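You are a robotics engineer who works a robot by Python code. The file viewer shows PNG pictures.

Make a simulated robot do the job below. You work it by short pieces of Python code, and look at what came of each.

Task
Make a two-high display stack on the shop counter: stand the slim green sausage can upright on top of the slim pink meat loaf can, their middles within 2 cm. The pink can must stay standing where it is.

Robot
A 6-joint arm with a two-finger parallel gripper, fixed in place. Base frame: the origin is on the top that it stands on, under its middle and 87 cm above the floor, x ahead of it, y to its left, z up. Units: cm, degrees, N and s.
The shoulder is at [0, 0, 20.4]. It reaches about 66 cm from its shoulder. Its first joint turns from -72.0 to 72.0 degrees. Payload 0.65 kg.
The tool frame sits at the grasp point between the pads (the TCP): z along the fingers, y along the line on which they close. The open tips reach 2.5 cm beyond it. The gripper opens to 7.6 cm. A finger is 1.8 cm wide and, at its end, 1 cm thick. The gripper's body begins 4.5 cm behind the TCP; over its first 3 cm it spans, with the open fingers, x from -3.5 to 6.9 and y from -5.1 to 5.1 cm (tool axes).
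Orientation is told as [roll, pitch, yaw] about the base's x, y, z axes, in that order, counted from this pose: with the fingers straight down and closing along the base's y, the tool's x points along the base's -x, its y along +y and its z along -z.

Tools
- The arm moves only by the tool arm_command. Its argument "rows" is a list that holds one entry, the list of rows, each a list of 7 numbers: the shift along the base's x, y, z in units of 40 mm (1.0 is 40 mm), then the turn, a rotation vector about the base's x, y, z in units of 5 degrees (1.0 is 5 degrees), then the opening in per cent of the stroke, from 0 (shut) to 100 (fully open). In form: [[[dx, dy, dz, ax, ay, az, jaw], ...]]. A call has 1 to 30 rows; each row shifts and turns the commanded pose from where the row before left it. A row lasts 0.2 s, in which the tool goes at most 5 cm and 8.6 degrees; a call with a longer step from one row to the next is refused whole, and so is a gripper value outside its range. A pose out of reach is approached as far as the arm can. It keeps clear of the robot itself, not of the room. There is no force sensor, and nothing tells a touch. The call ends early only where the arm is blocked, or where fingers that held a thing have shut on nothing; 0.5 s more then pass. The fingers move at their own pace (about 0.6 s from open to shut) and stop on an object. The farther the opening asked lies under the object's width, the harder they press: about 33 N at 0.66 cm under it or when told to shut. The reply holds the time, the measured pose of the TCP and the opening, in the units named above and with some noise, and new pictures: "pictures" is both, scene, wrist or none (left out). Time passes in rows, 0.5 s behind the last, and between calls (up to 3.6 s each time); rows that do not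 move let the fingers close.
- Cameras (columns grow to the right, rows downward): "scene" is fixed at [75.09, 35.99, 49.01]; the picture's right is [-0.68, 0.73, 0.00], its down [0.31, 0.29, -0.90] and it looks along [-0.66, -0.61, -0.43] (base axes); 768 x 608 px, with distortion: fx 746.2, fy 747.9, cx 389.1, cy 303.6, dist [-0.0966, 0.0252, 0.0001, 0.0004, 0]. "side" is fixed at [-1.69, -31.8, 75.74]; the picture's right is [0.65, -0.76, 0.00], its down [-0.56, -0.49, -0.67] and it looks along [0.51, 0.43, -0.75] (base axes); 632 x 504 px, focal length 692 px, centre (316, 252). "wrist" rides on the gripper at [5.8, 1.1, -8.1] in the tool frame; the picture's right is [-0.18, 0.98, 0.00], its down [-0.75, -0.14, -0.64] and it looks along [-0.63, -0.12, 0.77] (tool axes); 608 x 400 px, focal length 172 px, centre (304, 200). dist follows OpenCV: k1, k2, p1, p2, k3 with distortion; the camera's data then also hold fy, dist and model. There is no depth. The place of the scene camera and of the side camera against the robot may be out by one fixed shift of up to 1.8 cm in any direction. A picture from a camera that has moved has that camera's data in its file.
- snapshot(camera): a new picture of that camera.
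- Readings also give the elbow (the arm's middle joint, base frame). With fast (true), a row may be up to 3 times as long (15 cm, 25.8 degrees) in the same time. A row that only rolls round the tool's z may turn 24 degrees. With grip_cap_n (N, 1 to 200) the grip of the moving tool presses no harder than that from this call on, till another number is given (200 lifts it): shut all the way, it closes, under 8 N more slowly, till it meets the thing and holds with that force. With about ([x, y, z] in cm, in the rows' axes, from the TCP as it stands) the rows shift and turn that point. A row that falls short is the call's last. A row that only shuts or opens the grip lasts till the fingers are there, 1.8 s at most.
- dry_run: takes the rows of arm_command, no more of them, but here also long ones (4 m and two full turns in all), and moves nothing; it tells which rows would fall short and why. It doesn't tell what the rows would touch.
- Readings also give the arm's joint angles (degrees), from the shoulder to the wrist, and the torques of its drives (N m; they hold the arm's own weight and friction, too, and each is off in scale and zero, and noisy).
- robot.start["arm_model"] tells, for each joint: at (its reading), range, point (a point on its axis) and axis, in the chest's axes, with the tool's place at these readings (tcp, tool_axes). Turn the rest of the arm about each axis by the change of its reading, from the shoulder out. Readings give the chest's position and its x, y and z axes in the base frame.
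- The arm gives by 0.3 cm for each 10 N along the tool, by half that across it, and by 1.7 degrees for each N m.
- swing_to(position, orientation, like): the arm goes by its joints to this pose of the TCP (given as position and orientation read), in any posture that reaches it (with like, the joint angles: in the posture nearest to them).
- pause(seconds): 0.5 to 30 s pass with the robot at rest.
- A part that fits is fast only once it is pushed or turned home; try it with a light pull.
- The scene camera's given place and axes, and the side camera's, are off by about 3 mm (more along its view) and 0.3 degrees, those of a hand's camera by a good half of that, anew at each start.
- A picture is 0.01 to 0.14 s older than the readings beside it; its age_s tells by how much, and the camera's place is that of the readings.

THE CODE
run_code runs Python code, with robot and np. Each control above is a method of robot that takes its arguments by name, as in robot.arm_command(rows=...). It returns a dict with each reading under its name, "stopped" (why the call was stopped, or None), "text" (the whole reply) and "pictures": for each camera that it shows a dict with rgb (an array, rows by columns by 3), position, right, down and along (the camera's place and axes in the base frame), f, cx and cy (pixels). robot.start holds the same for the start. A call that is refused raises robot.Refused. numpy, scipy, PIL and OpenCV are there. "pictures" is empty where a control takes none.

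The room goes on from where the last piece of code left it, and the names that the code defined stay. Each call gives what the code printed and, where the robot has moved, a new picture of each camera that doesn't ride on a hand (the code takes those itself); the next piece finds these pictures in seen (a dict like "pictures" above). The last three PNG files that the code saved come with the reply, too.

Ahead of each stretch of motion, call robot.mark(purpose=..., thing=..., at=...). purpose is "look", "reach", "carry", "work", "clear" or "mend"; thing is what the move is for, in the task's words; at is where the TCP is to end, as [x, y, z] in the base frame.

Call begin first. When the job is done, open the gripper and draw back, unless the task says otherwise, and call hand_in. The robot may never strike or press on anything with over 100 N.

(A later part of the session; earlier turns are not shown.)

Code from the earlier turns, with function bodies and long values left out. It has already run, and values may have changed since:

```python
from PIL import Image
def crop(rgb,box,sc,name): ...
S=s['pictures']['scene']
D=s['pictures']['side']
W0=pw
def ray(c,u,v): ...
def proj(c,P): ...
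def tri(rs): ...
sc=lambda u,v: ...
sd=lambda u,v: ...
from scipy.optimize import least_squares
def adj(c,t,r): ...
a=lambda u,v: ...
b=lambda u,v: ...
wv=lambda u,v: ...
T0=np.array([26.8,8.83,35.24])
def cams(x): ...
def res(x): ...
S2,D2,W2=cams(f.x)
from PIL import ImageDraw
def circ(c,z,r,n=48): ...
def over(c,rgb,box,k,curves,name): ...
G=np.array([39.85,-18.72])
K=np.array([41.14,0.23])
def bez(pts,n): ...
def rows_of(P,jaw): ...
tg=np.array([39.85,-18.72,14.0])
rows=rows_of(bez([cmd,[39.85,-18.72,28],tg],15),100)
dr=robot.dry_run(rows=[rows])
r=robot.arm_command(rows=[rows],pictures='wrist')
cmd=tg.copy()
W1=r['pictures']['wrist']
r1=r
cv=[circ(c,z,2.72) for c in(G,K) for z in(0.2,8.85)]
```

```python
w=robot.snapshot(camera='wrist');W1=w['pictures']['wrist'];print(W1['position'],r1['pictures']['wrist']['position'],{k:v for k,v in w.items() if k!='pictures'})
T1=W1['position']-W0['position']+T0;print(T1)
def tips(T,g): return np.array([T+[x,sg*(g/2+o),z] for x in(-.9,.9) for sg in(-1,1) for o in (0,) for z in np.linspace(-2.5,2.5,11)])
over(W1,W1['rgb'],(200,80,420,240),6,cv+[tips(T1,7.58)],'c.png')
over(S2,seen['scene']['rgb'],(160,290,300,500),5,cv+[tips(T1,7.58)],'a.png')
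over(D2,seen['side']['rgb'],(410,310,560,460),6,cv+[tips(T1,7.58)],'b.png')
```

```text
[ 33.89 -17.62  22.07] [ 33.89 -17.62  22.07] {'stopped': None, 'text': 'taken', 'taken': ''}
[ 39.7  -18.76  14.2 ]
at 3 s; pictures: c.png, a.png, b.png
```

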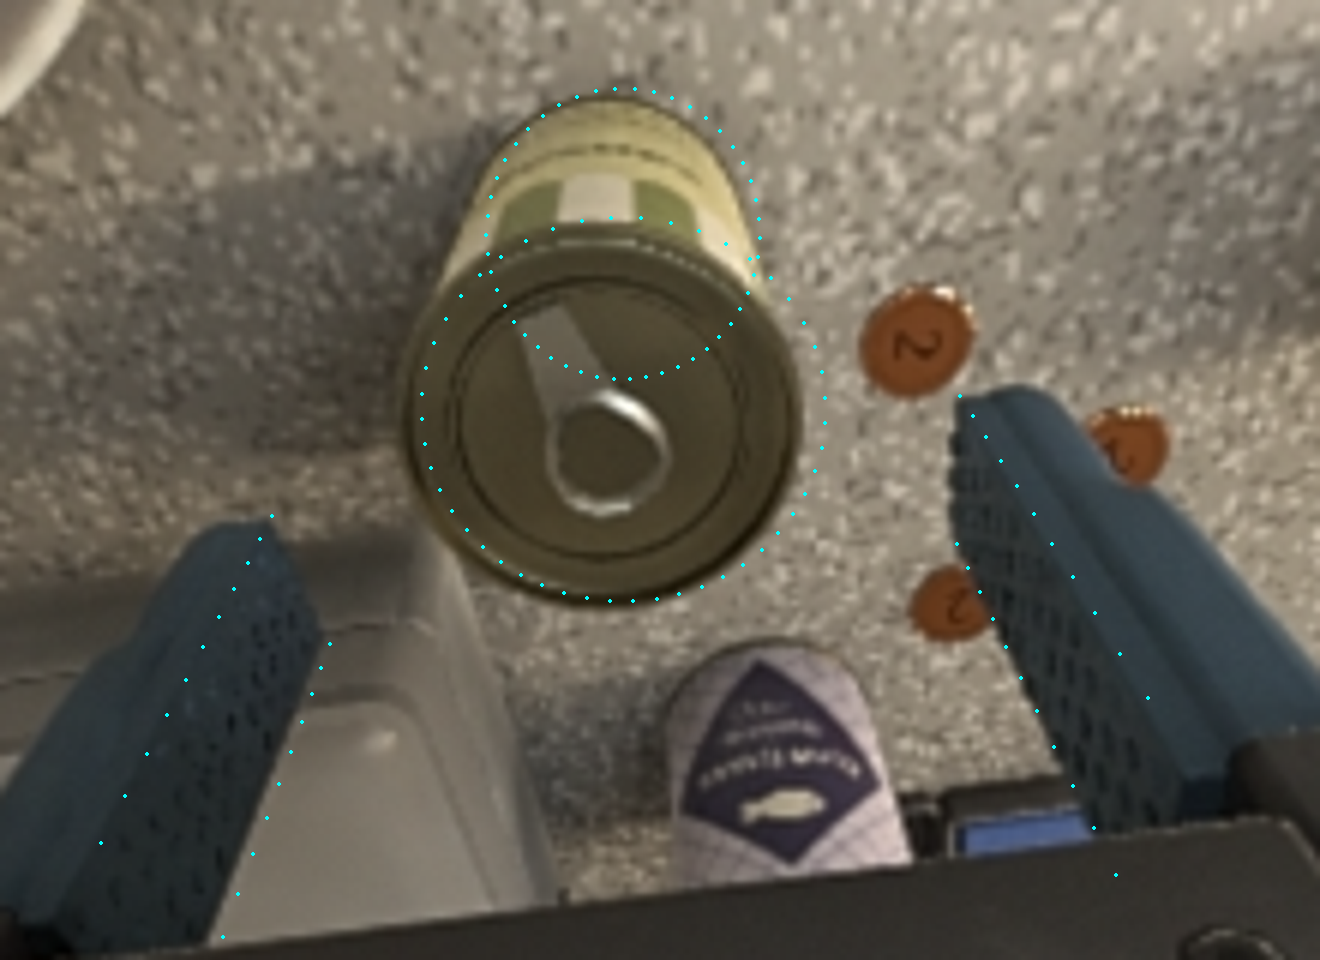

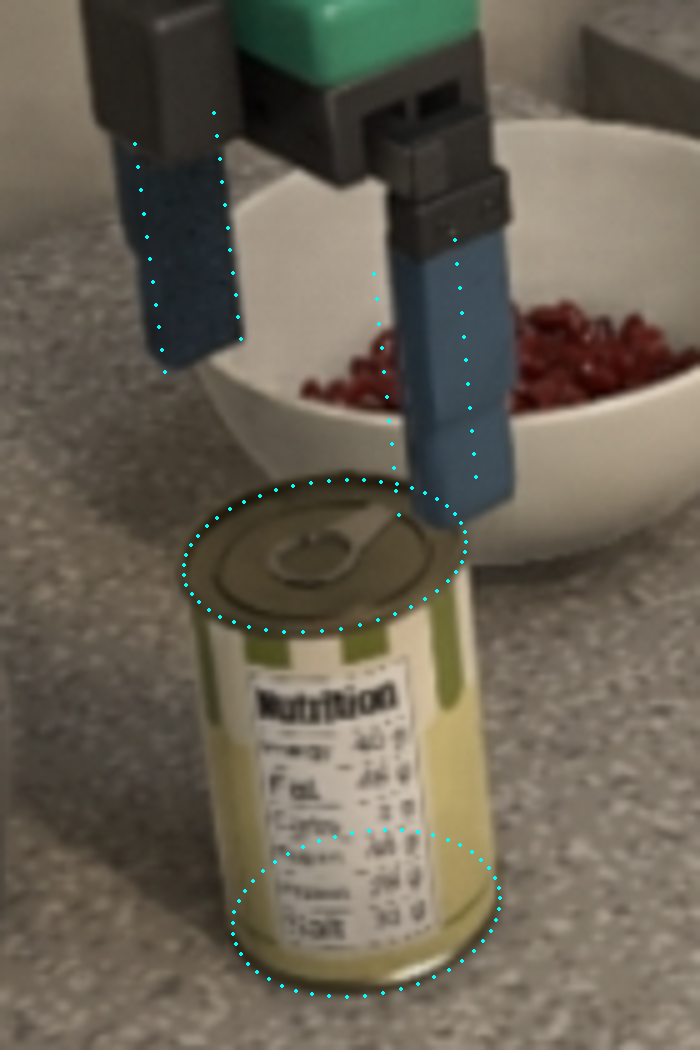

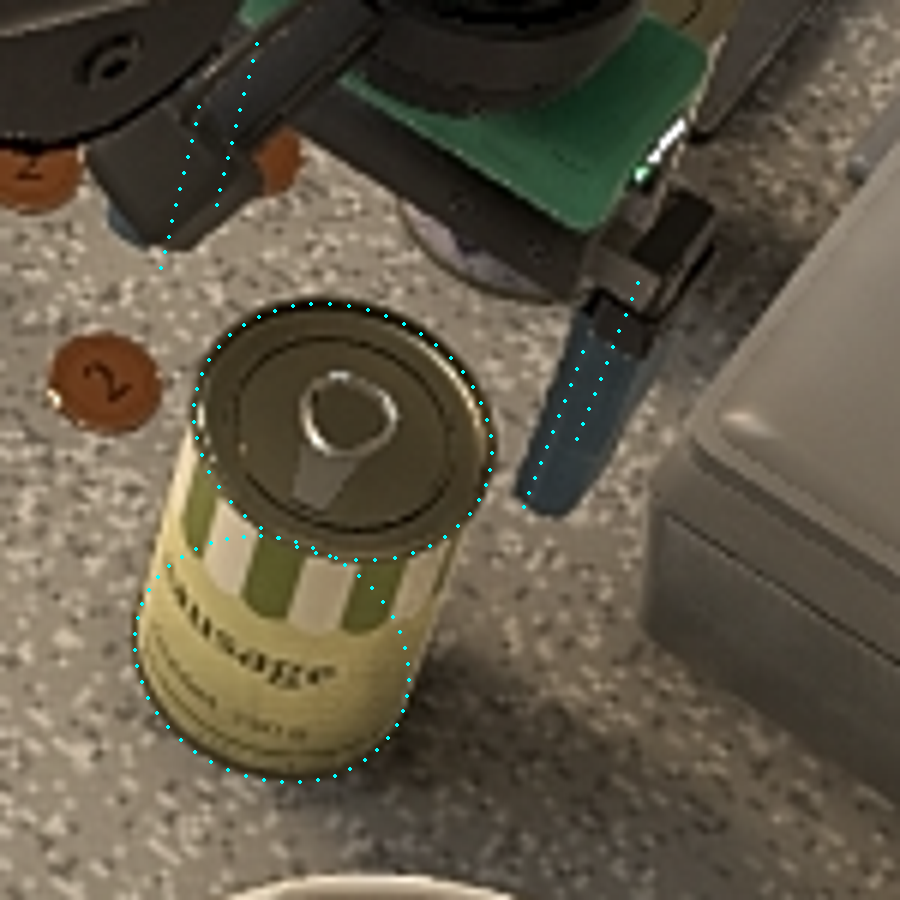

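```python
w6=lambda u,v:(u/6+200,v/6+80); w4=lambda u,v:(u/4+200,v/4+80)
def onz(c,uv,z):
    o,d=ray(c,*uv);return o+d*(z-o[2])/d[2]
gr=[w6(*p) for p in[(402,420),(803,420),(605,606),(600,222),(460,287),(745,285),(460,548),(745,552)]]
pk=[w4(*p) for p in[(1217,268),(1310,319),(1300,140),(1450,42),(1570,0),(1600,130),(1450,272),(1240,302)]]
for z in(8.5,8.7,8.9):
  for pts in(gr,pk):
    P=np.array([onz(W1,p,z)[:2] for p in pts])
    q=least_squares(lambda x:np.linalg.norm(P-x[:2],axis=1)-x[2],[*P.mean(0),2.7]);print(z,q.x.round(2),np.abs(q.fun).max().round(2))
print(onz(W1,w6(917,341),0.15),onz(W1,w4(963,325),0.03),onz(W0,wv(930,412),0.03),tri([ray(W1,*w4(963,325)),ray(W0,*wv(930,412))]))
print(onz(W0,wv(249,428),8.7),onz(W0,wv(865,368),8.7))
```

```text
8.5 [ 40.05 -19.04   2.78] 0.05
8.5 [41.46  0.16  2.84] 0.13
8.7 [ 39.96 -19.02   2.74] 0.05
8.7 [41.35 -0.1   2.79] 0.13
8.9 [ 39.86 -19.     2.7 ] 0.05
8.9 [41.23 -0.36  2.75] 0.13
[ 42.87711162 -12.95003976   0.15      ] [ 4.87059482e+01 -7.61782876e-01  3.00000000e-02] [ 4.84875594e+01 -4.47739183e-01  3.00000000e-02] (array([48.81, -0.54, -0.3 ]), [0.1, 0.1])
[ 39.72901619 -18.66032721   8.7       ] [41.10986113  0.16617945  8.7       ]
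at 3 s; pictures: none, as the robot has not moved
```

```python
tg=np.array([40.03,-18.98,6.1])
robot.mark(purpose='reach',thing='slim green sausage can',at=tg.tolist())
rows=rows_of(bez([cmd,[tg[0],tg[1],12.5],[tg[0],tg[1],10],tg],7),100)+[[0,0,0,0,0,0,0]]
r=robot.arm_command(rows=[rows],pictures='wrist',grip_cap_n=25);cmd=tg.copy();print(r['text'])
Wg=r['pictures']['wrist'];rg=r;print(Wg['position'])
crop(Wg['rgb'],(150,50,608,330),3,'c.png')
```

```text
t: 6.4
position: [39.94, -19.07, 6.06]
orientation: [0.0, -0.1, 0.0]
finger_gap: 5.7
joint angles: [25.5, 55.5, 0.0, 117.1, 0.1, 89.9, -25.5]
joint torques: [-0.31, -8.83, 0.28, -4.26, 0.0, 0.03, 0.03]
elbow: [14.49, -7.04, 31.62]
joints allow a turn about the tool's z of: [190.0, -140.0]
chest position: [-0.02, -0.03, 20.44]
chest axes: [[1.0, 0.0, 0.0], [0.0, 1.0, 0.0], [0.0, 0.0, 1.0]]
[ 34.08 -17.94  14.04]
at 6 s; pictures: scene, side, c.png
```

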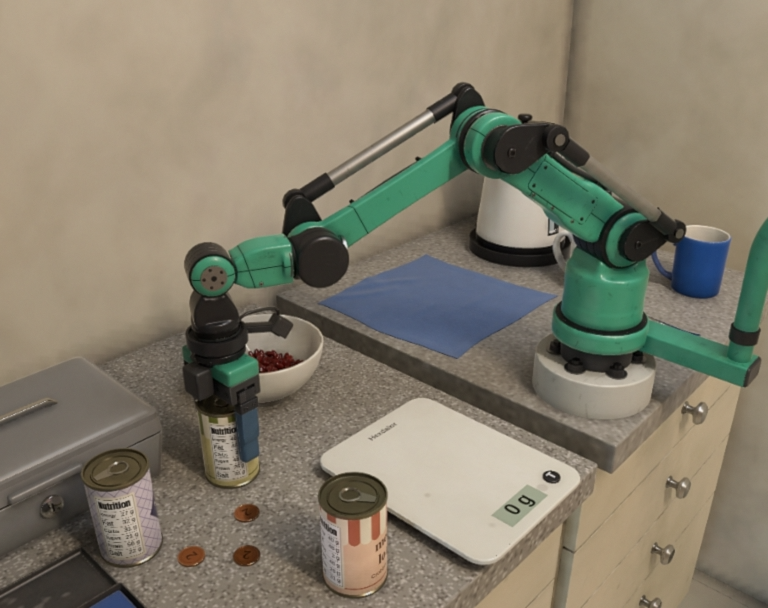

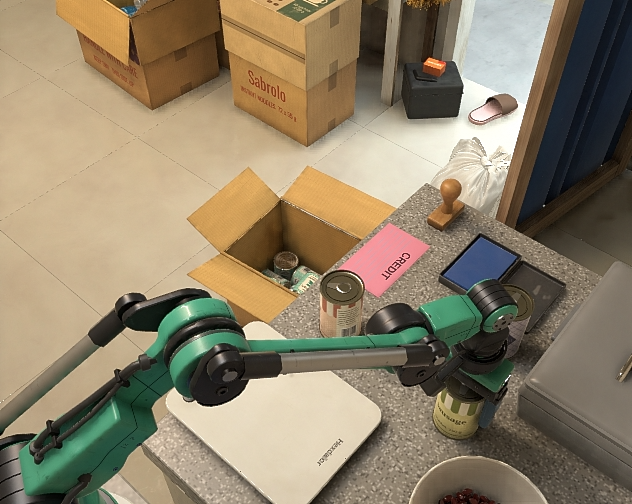

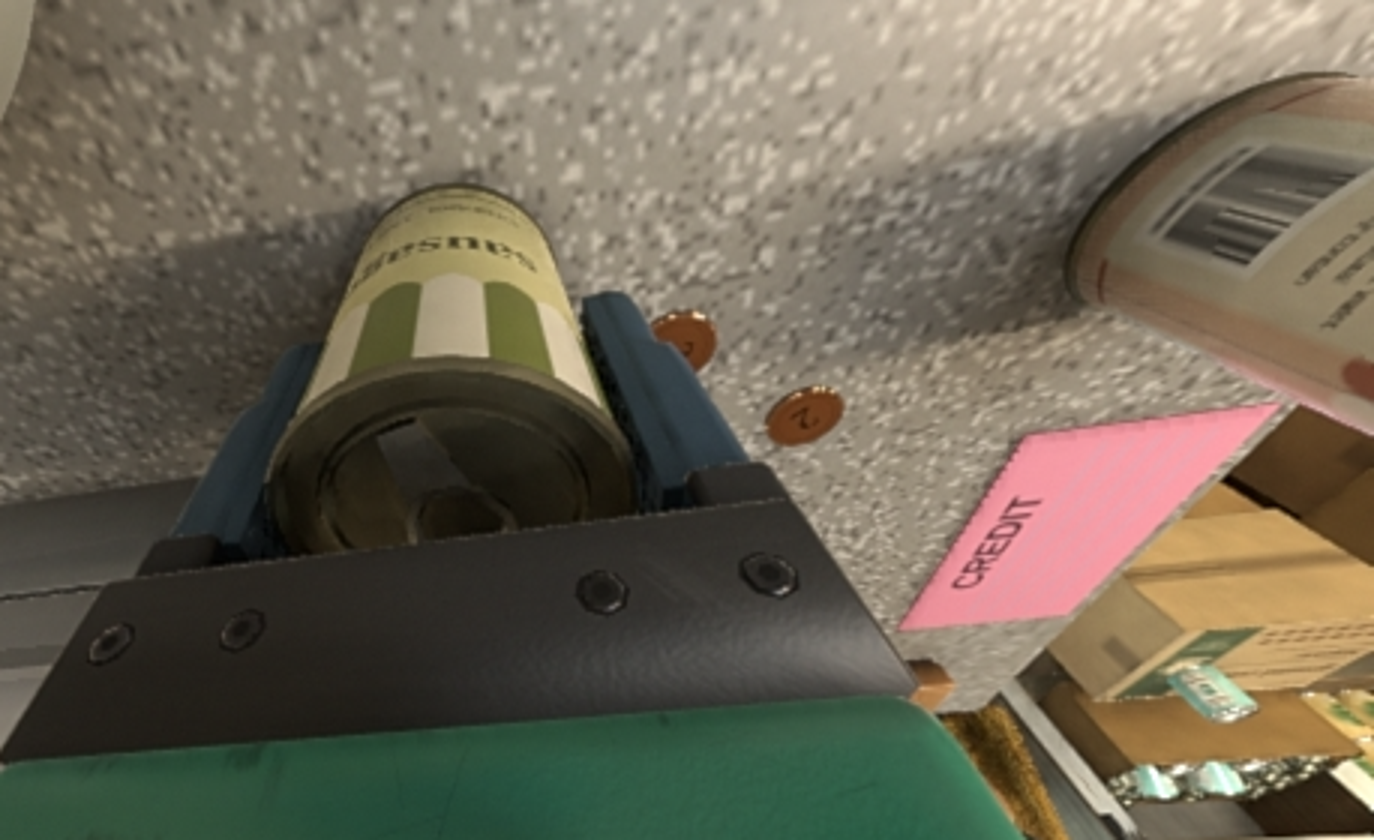

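```python
w=robot.snapshot(camera='wrist');Wg2=w['pictures']['wrist']
im=np.vstack([Wg['rgb'][100:260,190:420],Wg2['rgb'][100:260,190:420]])
crop(im,(0,0,230,320),4,'c.png')
```

```text
at 6 s; pictures: c.png
```

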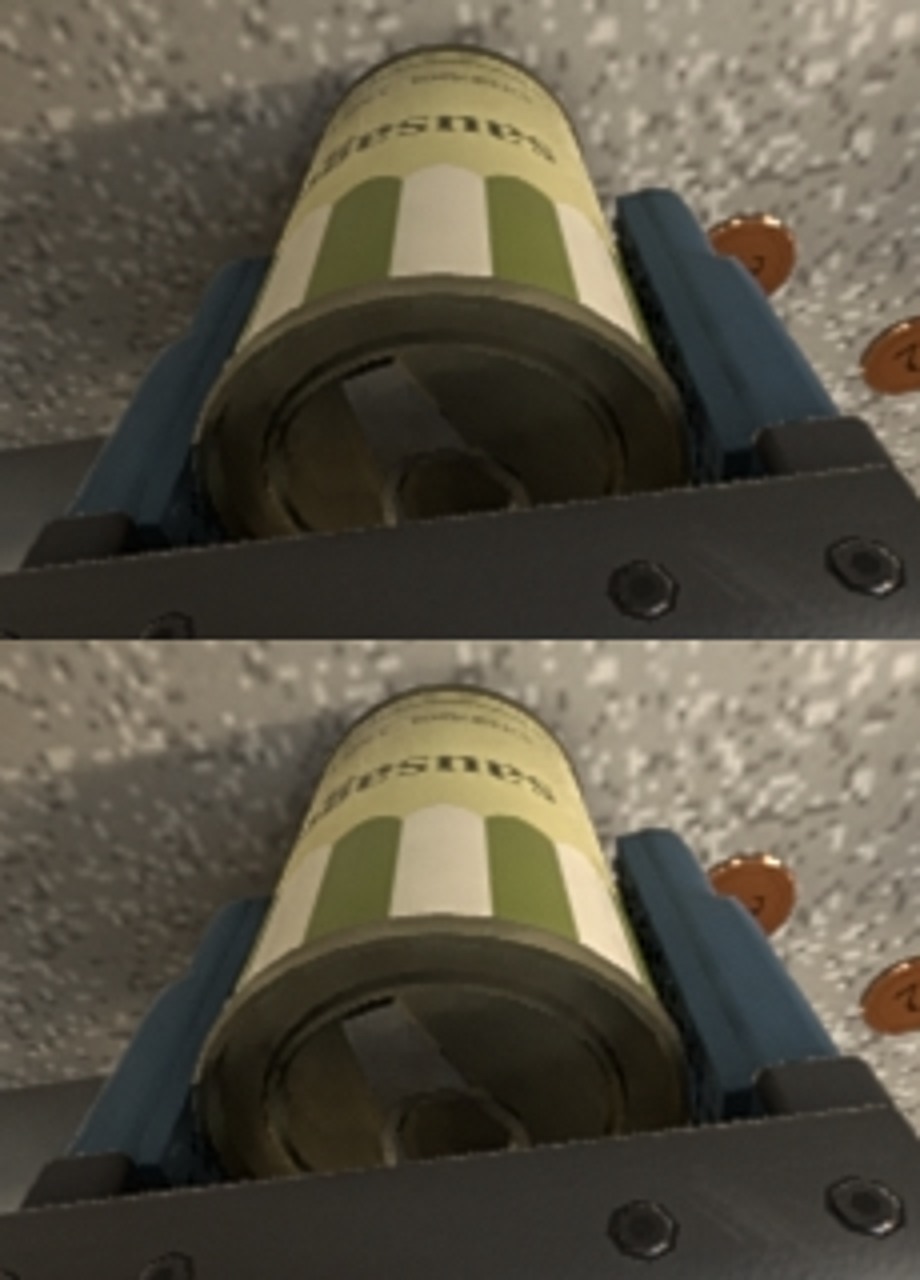

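```python
r=robot.pause(seconds=0.5);print(r['text'])
Wg2=robot.snapshot(camera='wrist')['pictures']['wrist']
Gw=[39.95,-19.02]
over(Wg2,Wg2['rgb'],(190,100,420,260),5,[circ(Gw,8.7,2.74),circ(Gw,0.1,2.74)],'c.png')
```

```text
t: 6.9
position: [39.94, -19.07, 6.06]
orientation: [0.0, -0.1, 0.0]
finger_gap: 5.7
joint angles: [25.5, 55.5, 0.0, 117.1, 0.1, 89.9, -25.5]
joint torques: [-0.26, -8.78, 0.2, -4.29, 0.02, 0.04, 0.03]
elbow: [14.49, -7.04, 31.62]
chest position: [-0.02, -0.03, 20.44]
chest axes: [[1.0, 0.0, 0.0], [0.0, 1.0, 0.0], [0.0, 0.0, 1.0]]
at 7 s; pictures: scene, side, c.png
```

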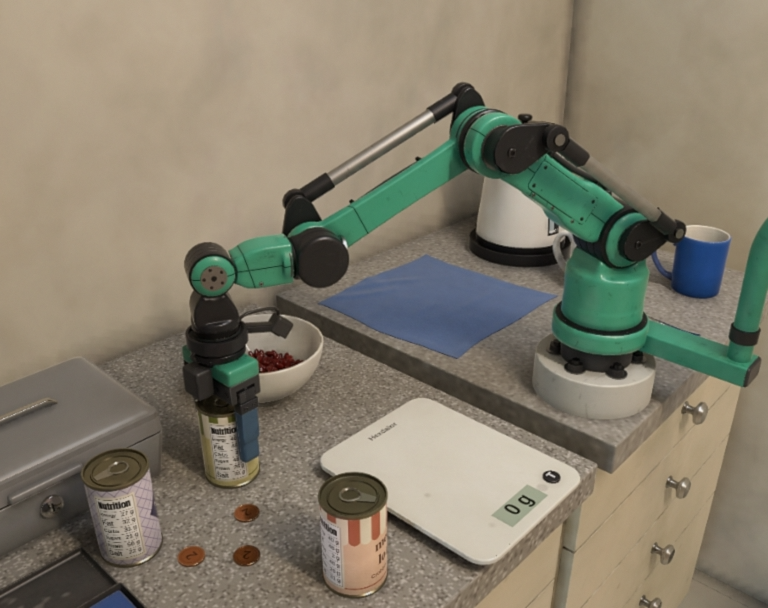

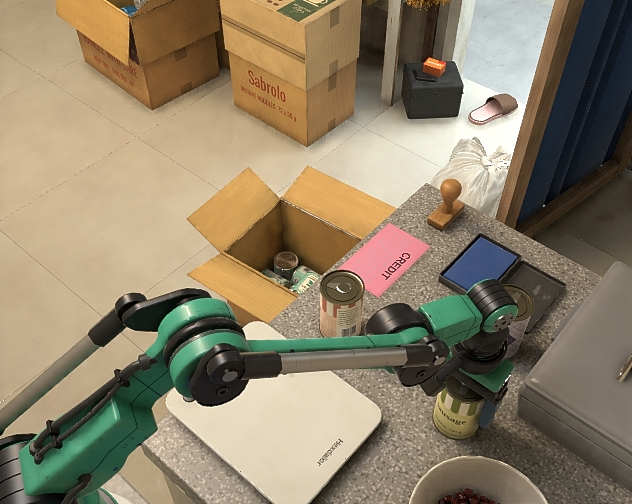

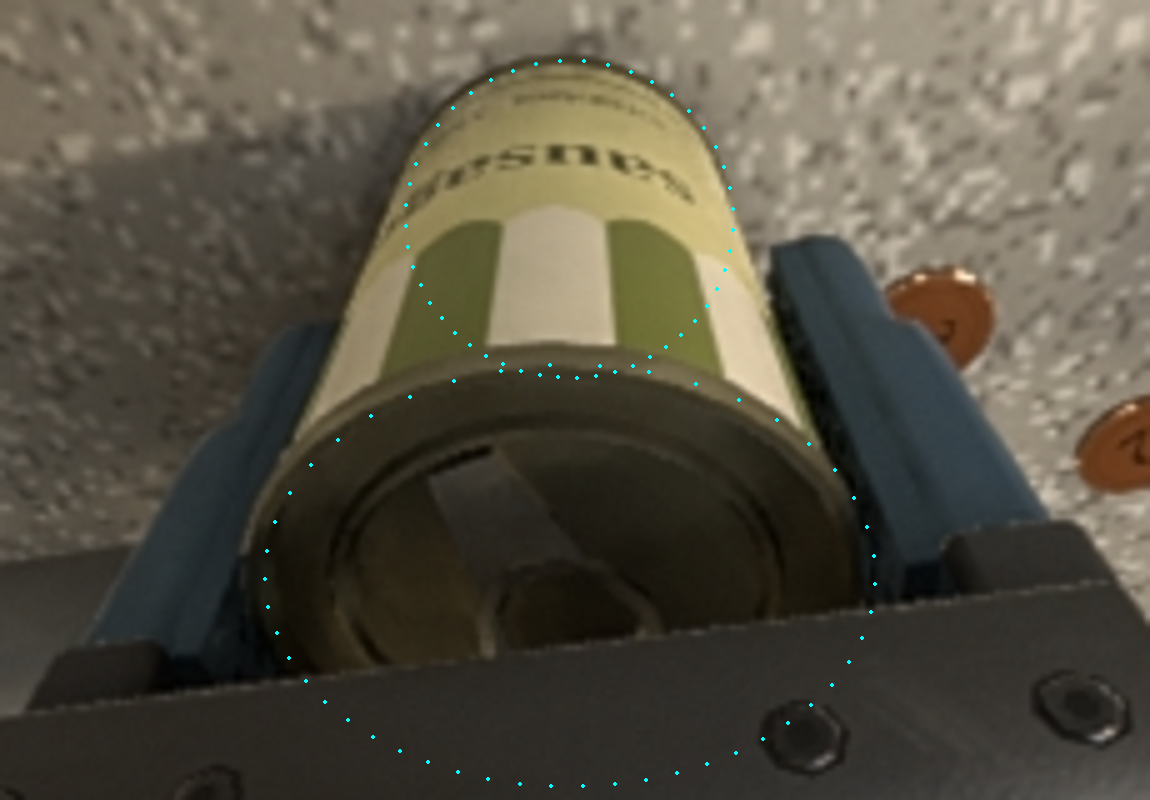

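```python
tg=np.array([41.33,-0.03,16.8])
P=bez([cmd,[cmd[0],cmd[1],19],[cmd[0],cmd[1]+3,22],[tg[0],tg[1],23],tg],17);print(P.round(1))
robot.mark(purpose='carry',thing='slim green sausage can',at=[41.33,-0.03,14.8])
r=robot.arm_command(rows=[rows_of(P,0)],pictures='wrist');cmd=tg.copy();print(r['text'])
Wh=r['pictures']['wrist'];rh=r;print(Wh['position'])
dl=Wh['position']-Wg2['position'];print(dl)
over(Wh,Wh['rgb'],(190,60,420,260),5,[circ(Gw,8.7,2.74)+dl,circ(Gw,0.1,2.74)+dl],'c.png')
```

```text
[[ 40.  -19.    6.1]
 [ 40.  -19.    6.4]
 [ 40.  -19.    7.3]
 [ 40.  -18.9   8.7]
 [ 40.  -18.8  10.4]
 [ 40.  -18.5  12.5]
 [ 40.1 -17.8  14.8]
 [ 40.1 -16.5  17.1]
 [ 40.3 -14.6  18.9]
 [ 40.4 -12.1  20.1]
 [ 40.6  -9.5  20.7]
 [ 40.8  -7.   20.9]
 [ 41.   -4.6  20.6]
 [ 41.1  -2.6  20. ]
 [ 41.2  -1.1  19.1]
 [ 41.3  -0.3  18. ]
 [ 41.3  -0.   17.1]
 [ 41.3  -0.   16.8]]
t: 10.6
position: [41.21, 0.14, 16.62]
orientation: [0.0, -0.1, 0.0]
finger_gap: 5.7
joint angles: [0.0, 35.1, 0.0, 99.9, 0.1, 89.9, 0.0]
joint torques: [-0.38, -7.59, 0.33, -5.12, -0.01, 0.05, 0.03]
elbow: [11.46, -0.02, 36.69]
joints allow a turn about the tool's z of: [170.0, -170.0]
chest position: [-0.02, -0.03, 20.44]
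chest axes: [[1.0, 0.0, 0.0], [0.0, 1.0, 0.0], [0.0, 0.0, 1.0]]
[35.39  1.24 24.63]
[ 1.31 19.18 10.59]
at 11 s; pictures: scene, side, c.png
```

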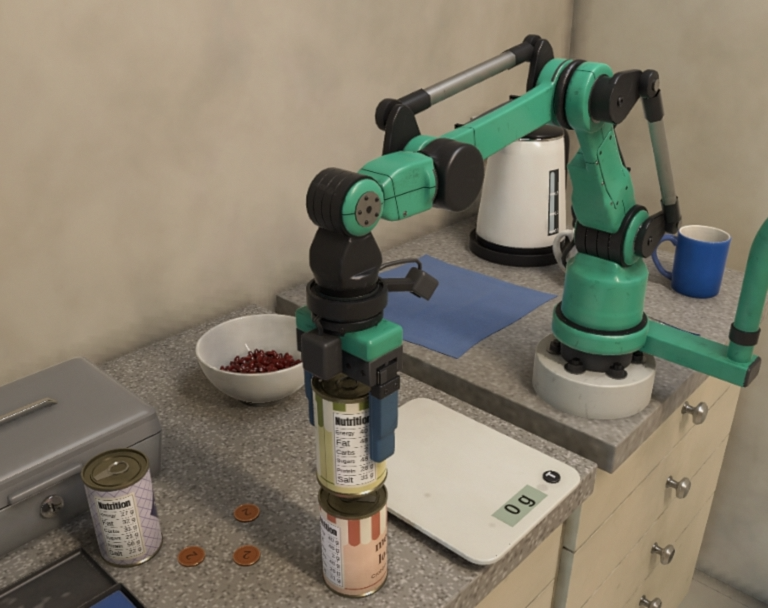

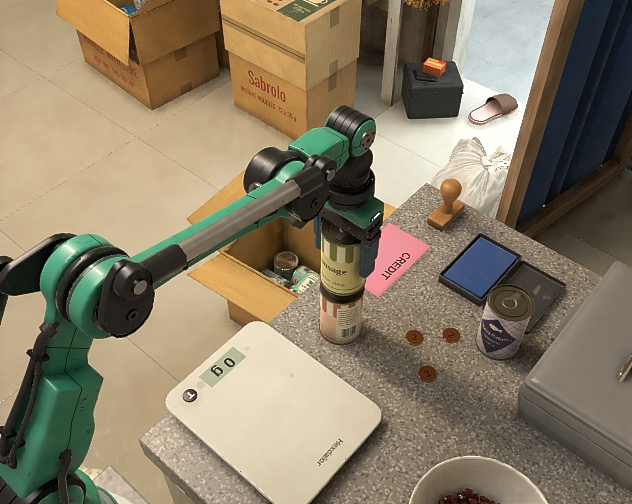

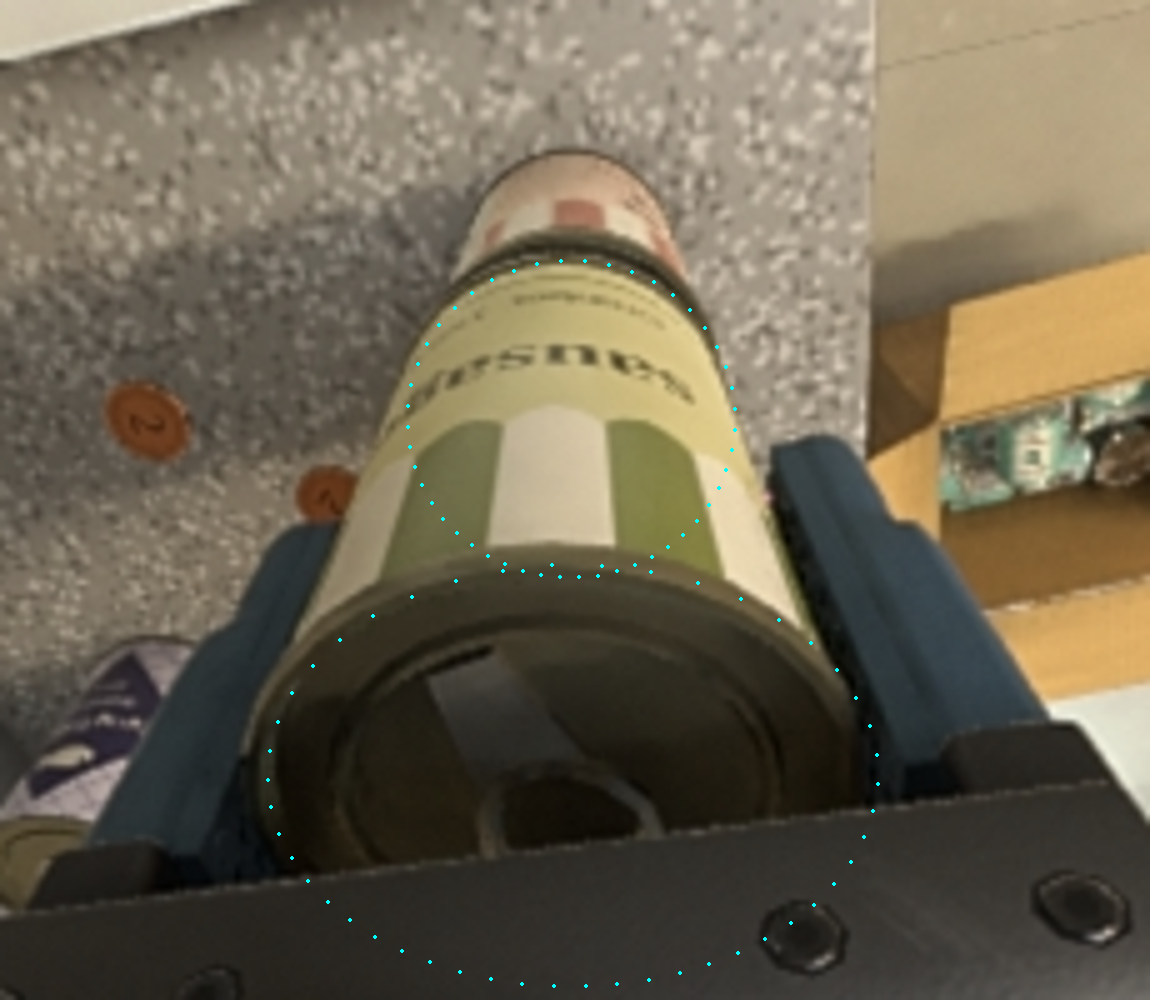

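```python
cv=[circ(K,z,2.75) for z in(0.3,8.85,10.9,19.45)]
over(S2,seen['scene']['rgb'],(295,360,415,608),5,cv,'a.png')
over(D2,seen['side']['rgb'],(300,215,390,355),8,cv,'b.png')
A=Image.open('a.png');crop(seen['scene']['rgb'],(295,360,415,608),5,'a.png');Image.fromarray(np.hstack([np.array(Image.open('a.png'))]*1)).save('c.png')
over(S2,seen['scene']['rgb'],(295,440,415,540),10,cv,'a.png')
```

```text
at 11 s; pictures: b.png, c.png, a.png
```

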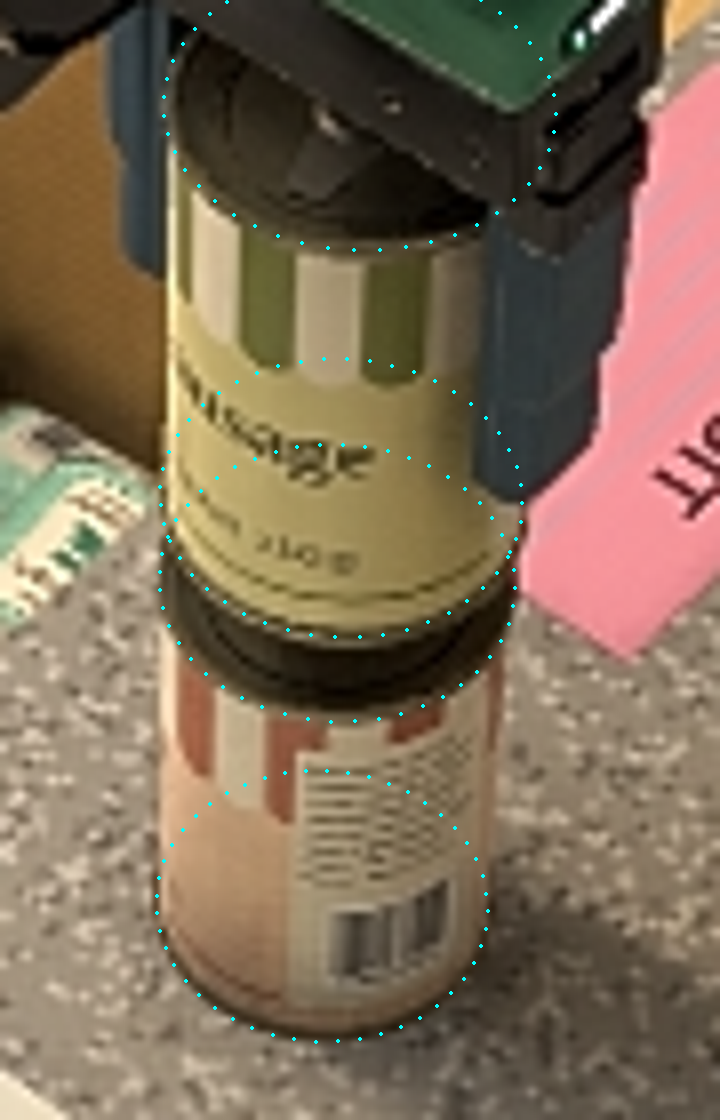

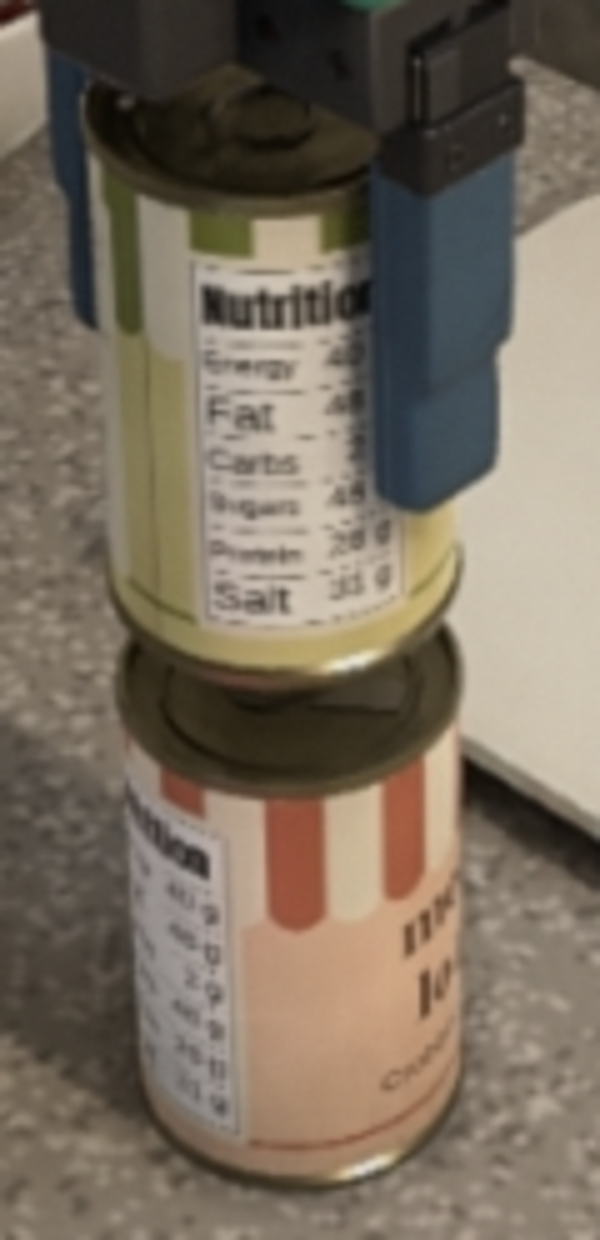

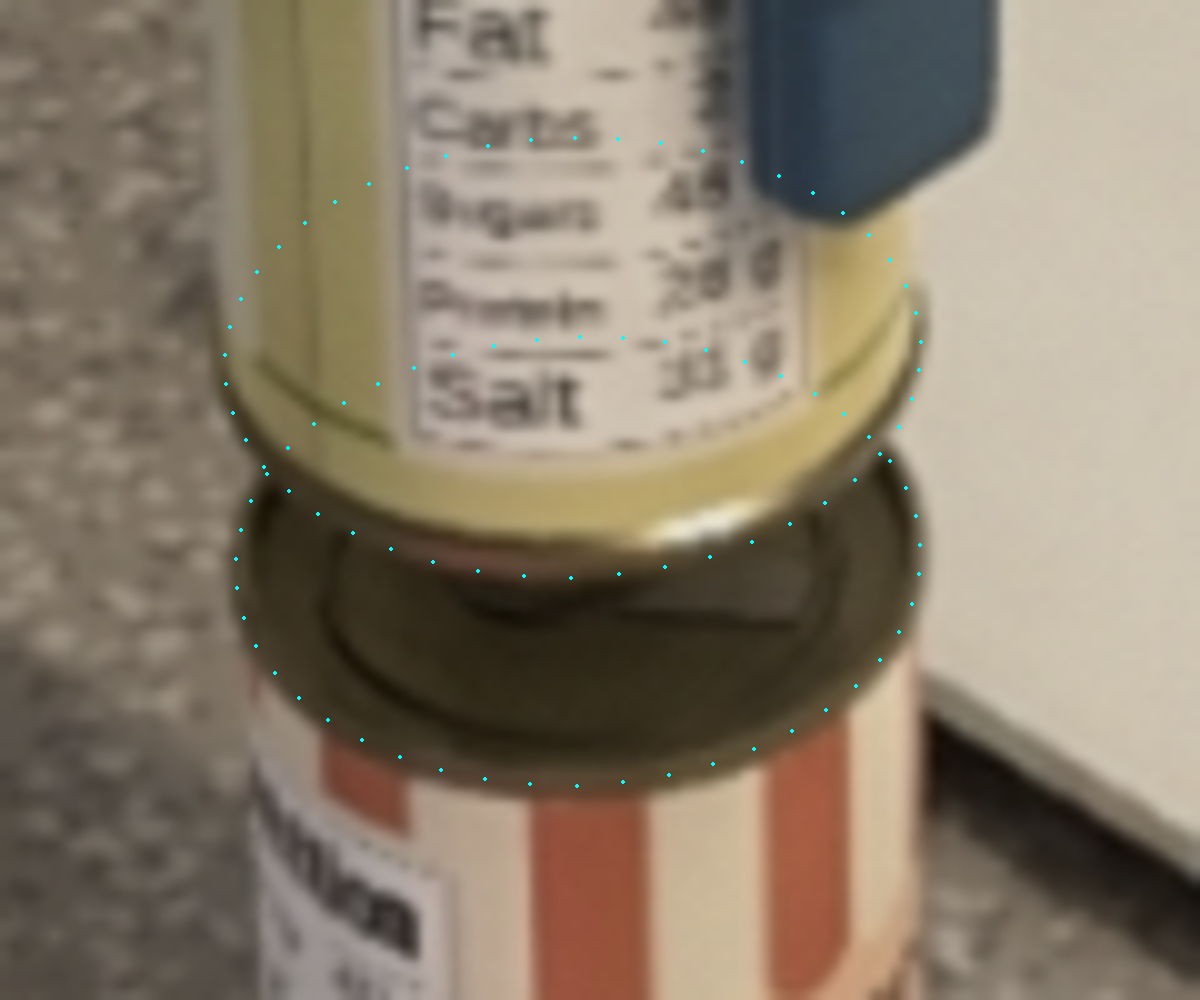

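```python
tg=cmd+[0.04,0.06,-1.95]
robot.mark(purpose='carry',thing='slim green sausage can',at=tg.round(2).tolist())
r=robot.arm_command(rows=[rows_of(bez([cmd,tg],6),0)],pictures='wrist');cmd=tg.copy();print(r['text'])
Wp=r['pictures']['wrist']
crop(np.hstack([Wh['rgb'][60:260,190:420],Wp['rgb'][60:260,190:420]]),(0,0,460,200),3,'c.png')
crop(robot.snapshot(camera='scene')['pictures']['scene']['rgb'],(295,360,415,608),5,'a.png')
```

```text
t: 12.0
position: [41.38, 0.07, 14.89]
orientation: [0.0, -0.1, 0.0]
finger_gap: 5.7
joint angles: [0.0, 36.7, 0.0, 104.2, 0.1, 89.9, 0.0]
joint torques: [-0.4, -7.72, 0.3, -4.72, -0.06, 0.08, 0.05]
elbow: [12.08, -0.15, 36.52]
joints allow a turn about the tool's z of: [170.0, -170.0]
chest position: [-0.02, -0.03, 20.44]
chest axes: [[1.0, 0.0, 0.0], [0.0, 1.0, 0.0], [0.0, 0.0, 1.0]]
at 12 s; pictures: scene, side, c.png, a.png
```

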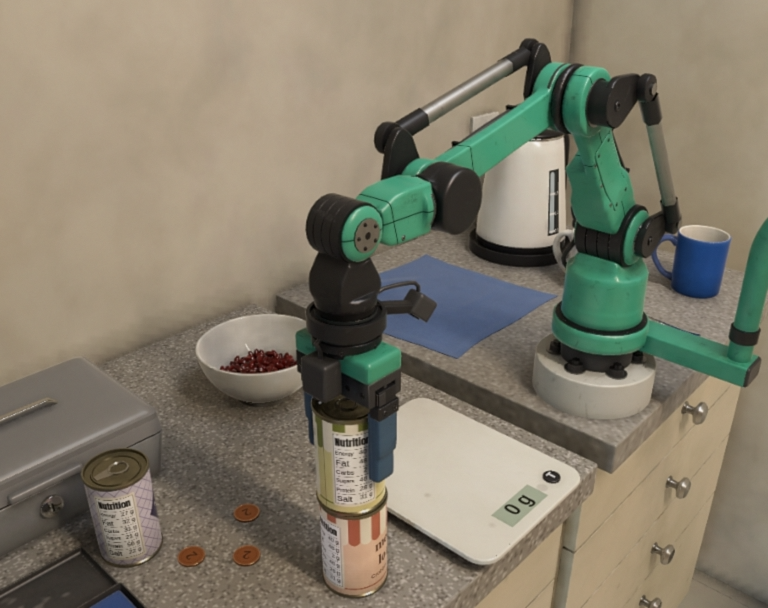

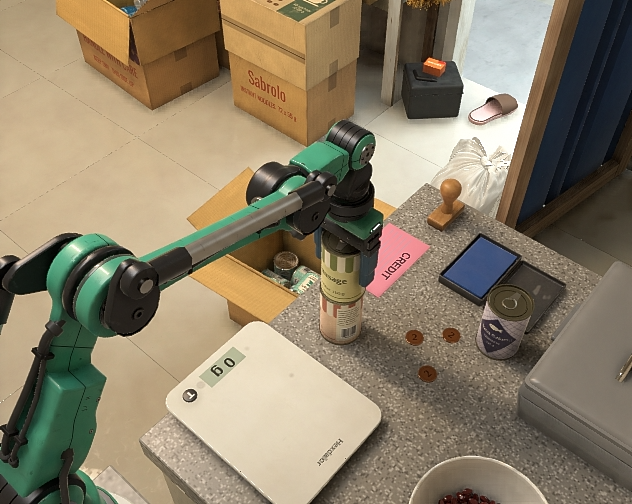

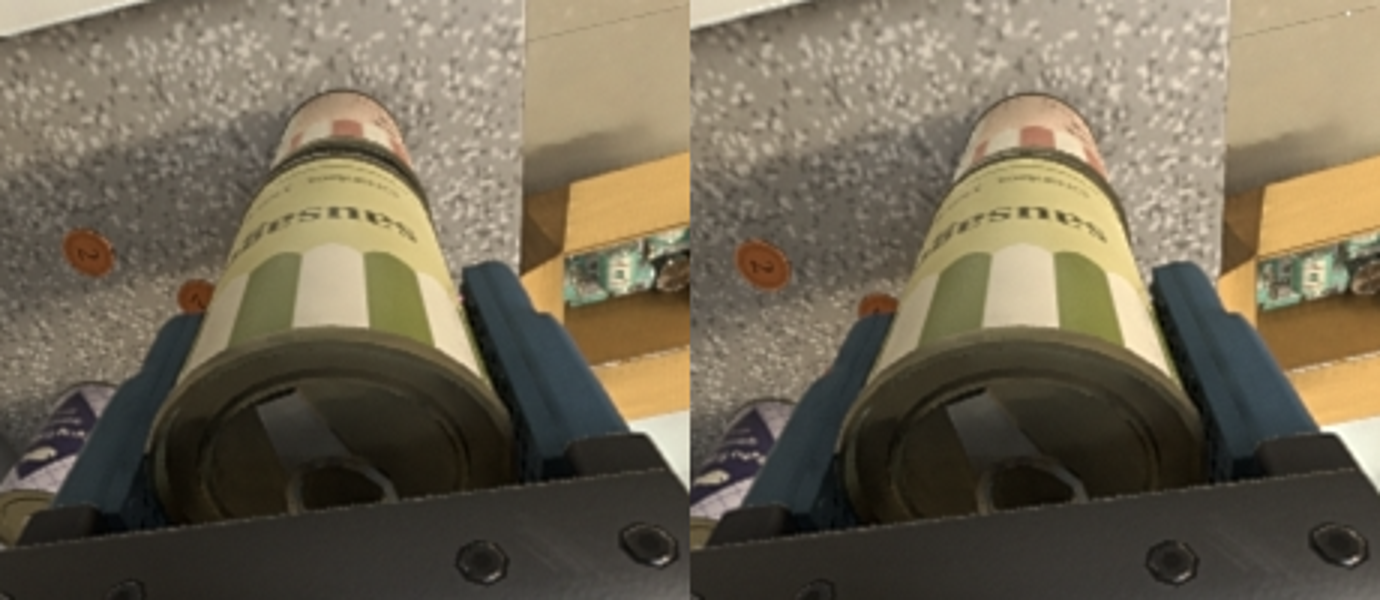

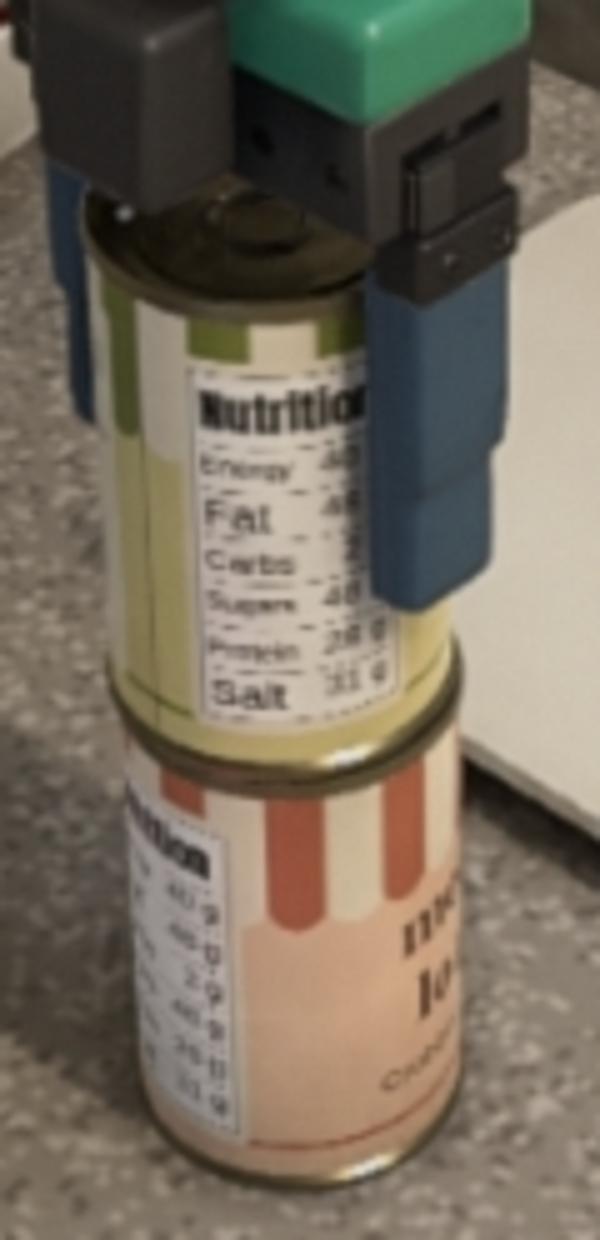

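```python
tg=np.array([37.0,0.03,30.0])
P=bez([cmd,cmd+[0,0,8],cmd+[0,0,10],cmd+[0,0,12],tg],11)
robot.mark(purpose='clear',thing='slim green sausage can',at=tg.tolist())
r=robot.arm_command(rows=[[[0,0,0,0,0,0,100]]+rows_of(P,100)],pictures='wrist');cmd=tg.copy();print(r['text'])
Sf=robot.snapshot(camera='scene')['pictures']['scene'];Df=robot.snapshot(camera='side')['pictures']['side']
cv=[circ(K,z,2.75) for z in(0.3,8.85,17.65)]
over(S2,Sf['rgb'],(295,360,415,608),5,cv,'a.png')
over(D2,Df['rgb'],(300,205,390,355),8,cv,'b.png')
crop(r['pictures']['wrist']['rgb'],(150,80,480,300),4,'c.png')
```

```text
t: 14.9
position: [36.99, -0.08, 29.9]
orientation: [0.0, -0.1, 0.0]
finger_gap: 7.59
joint angles: [0.0, 25.4, 0.0, 66.3, 0.1, 89.9, 0.0]
joint torques: [-0.07, -6.29, 0.23, -4.38, -0.01, 0.09, 0.0]
elbow: [8.72, -0.03, 38.33]
joints allow a turn about the tool's z of: [170.0, -170.0]
chest position: [-0.02, -0.03, 20.44]
chest axes: [[1.0, 0.0, 0.0], [0.0, 1.0, 0.0], [0.0, 0.0, 1.0]]
at 15 s; pictures: scene, side, a.png, b.png, c.png
```

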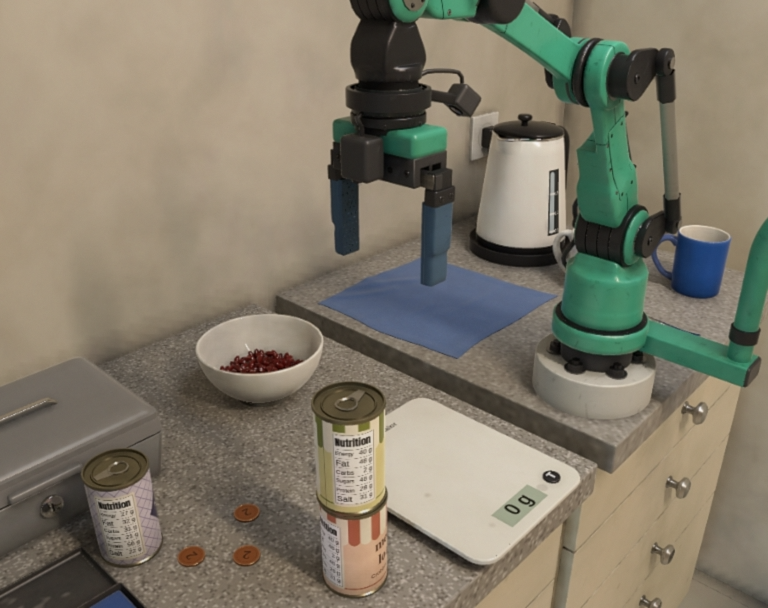

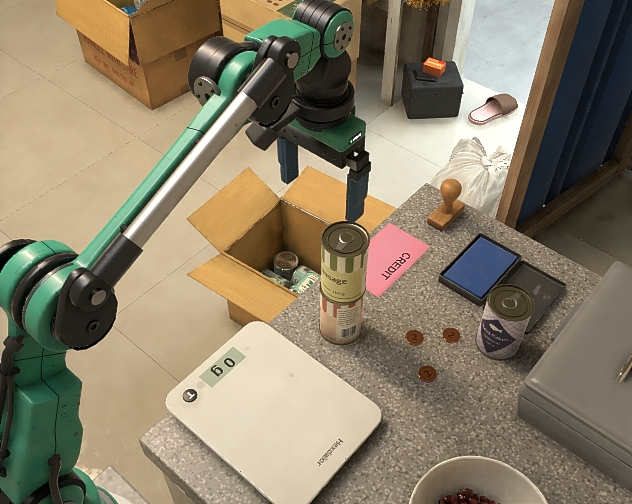

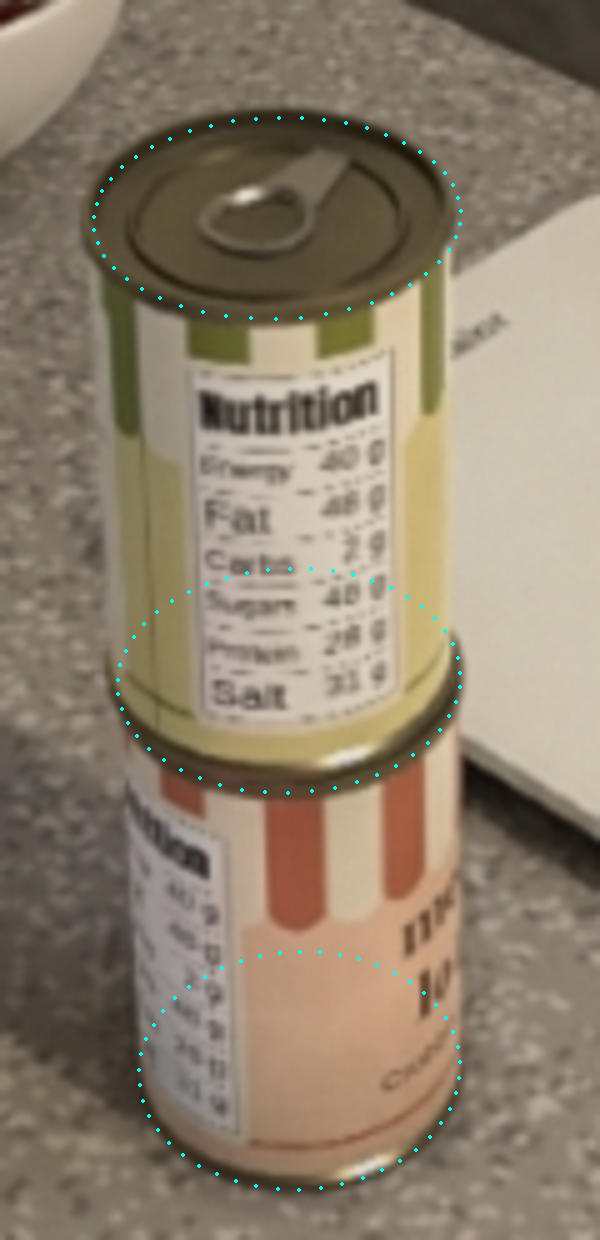

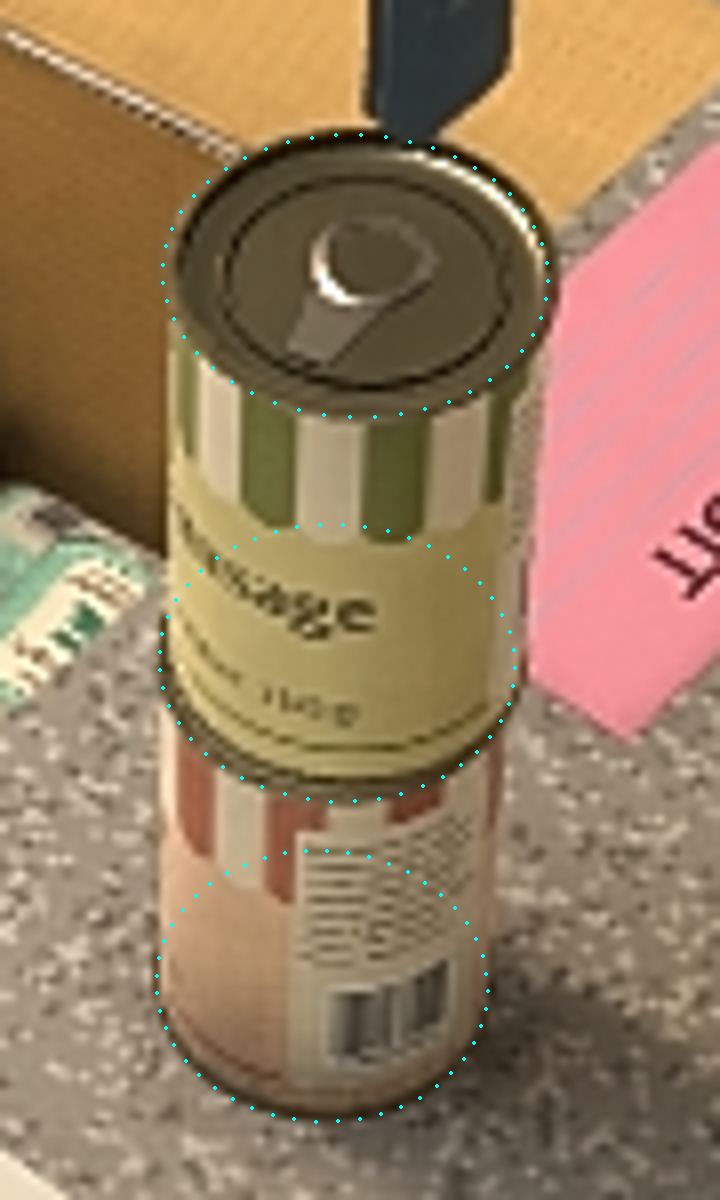

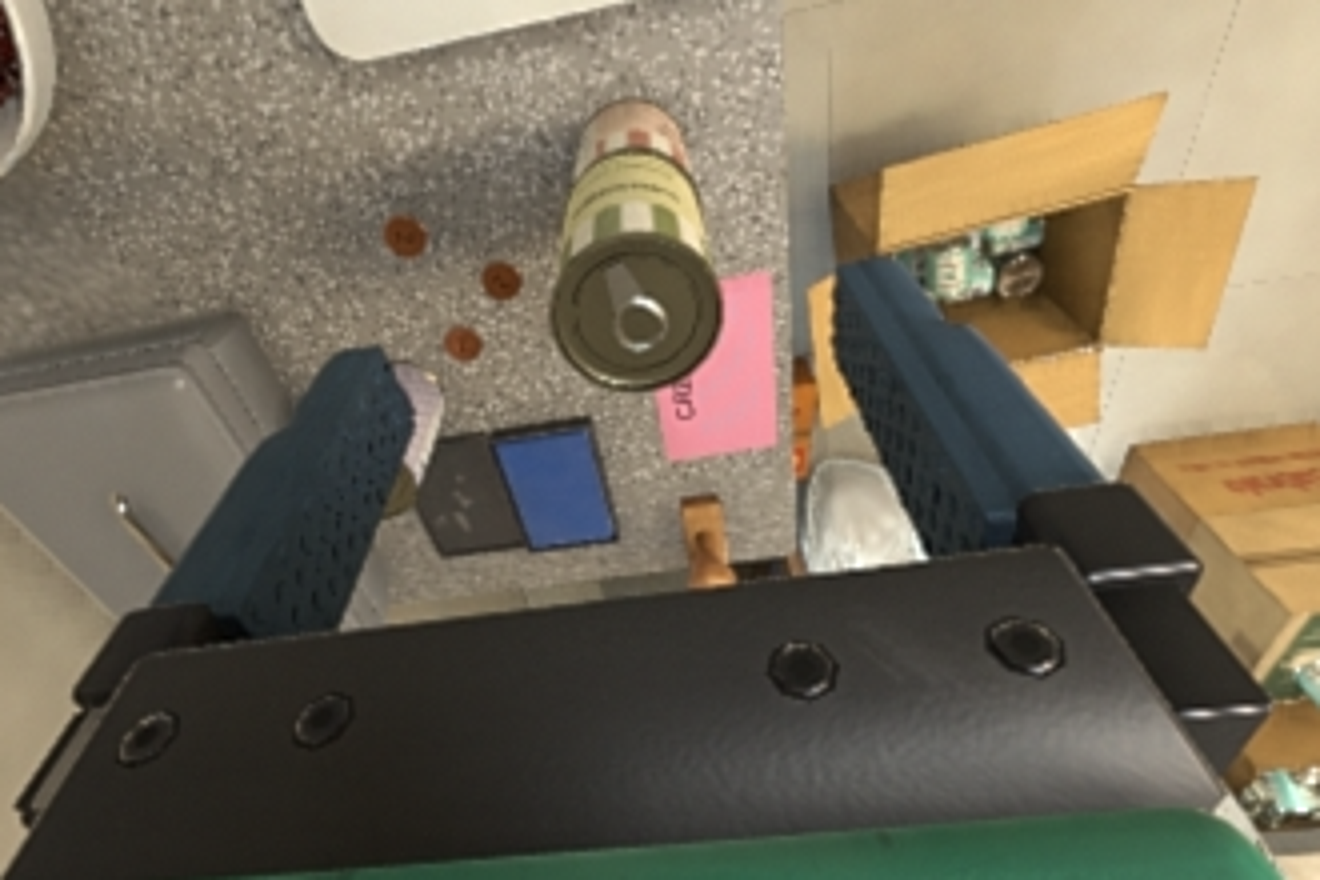

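Request:
hand_in()

```text
Handed in.
```

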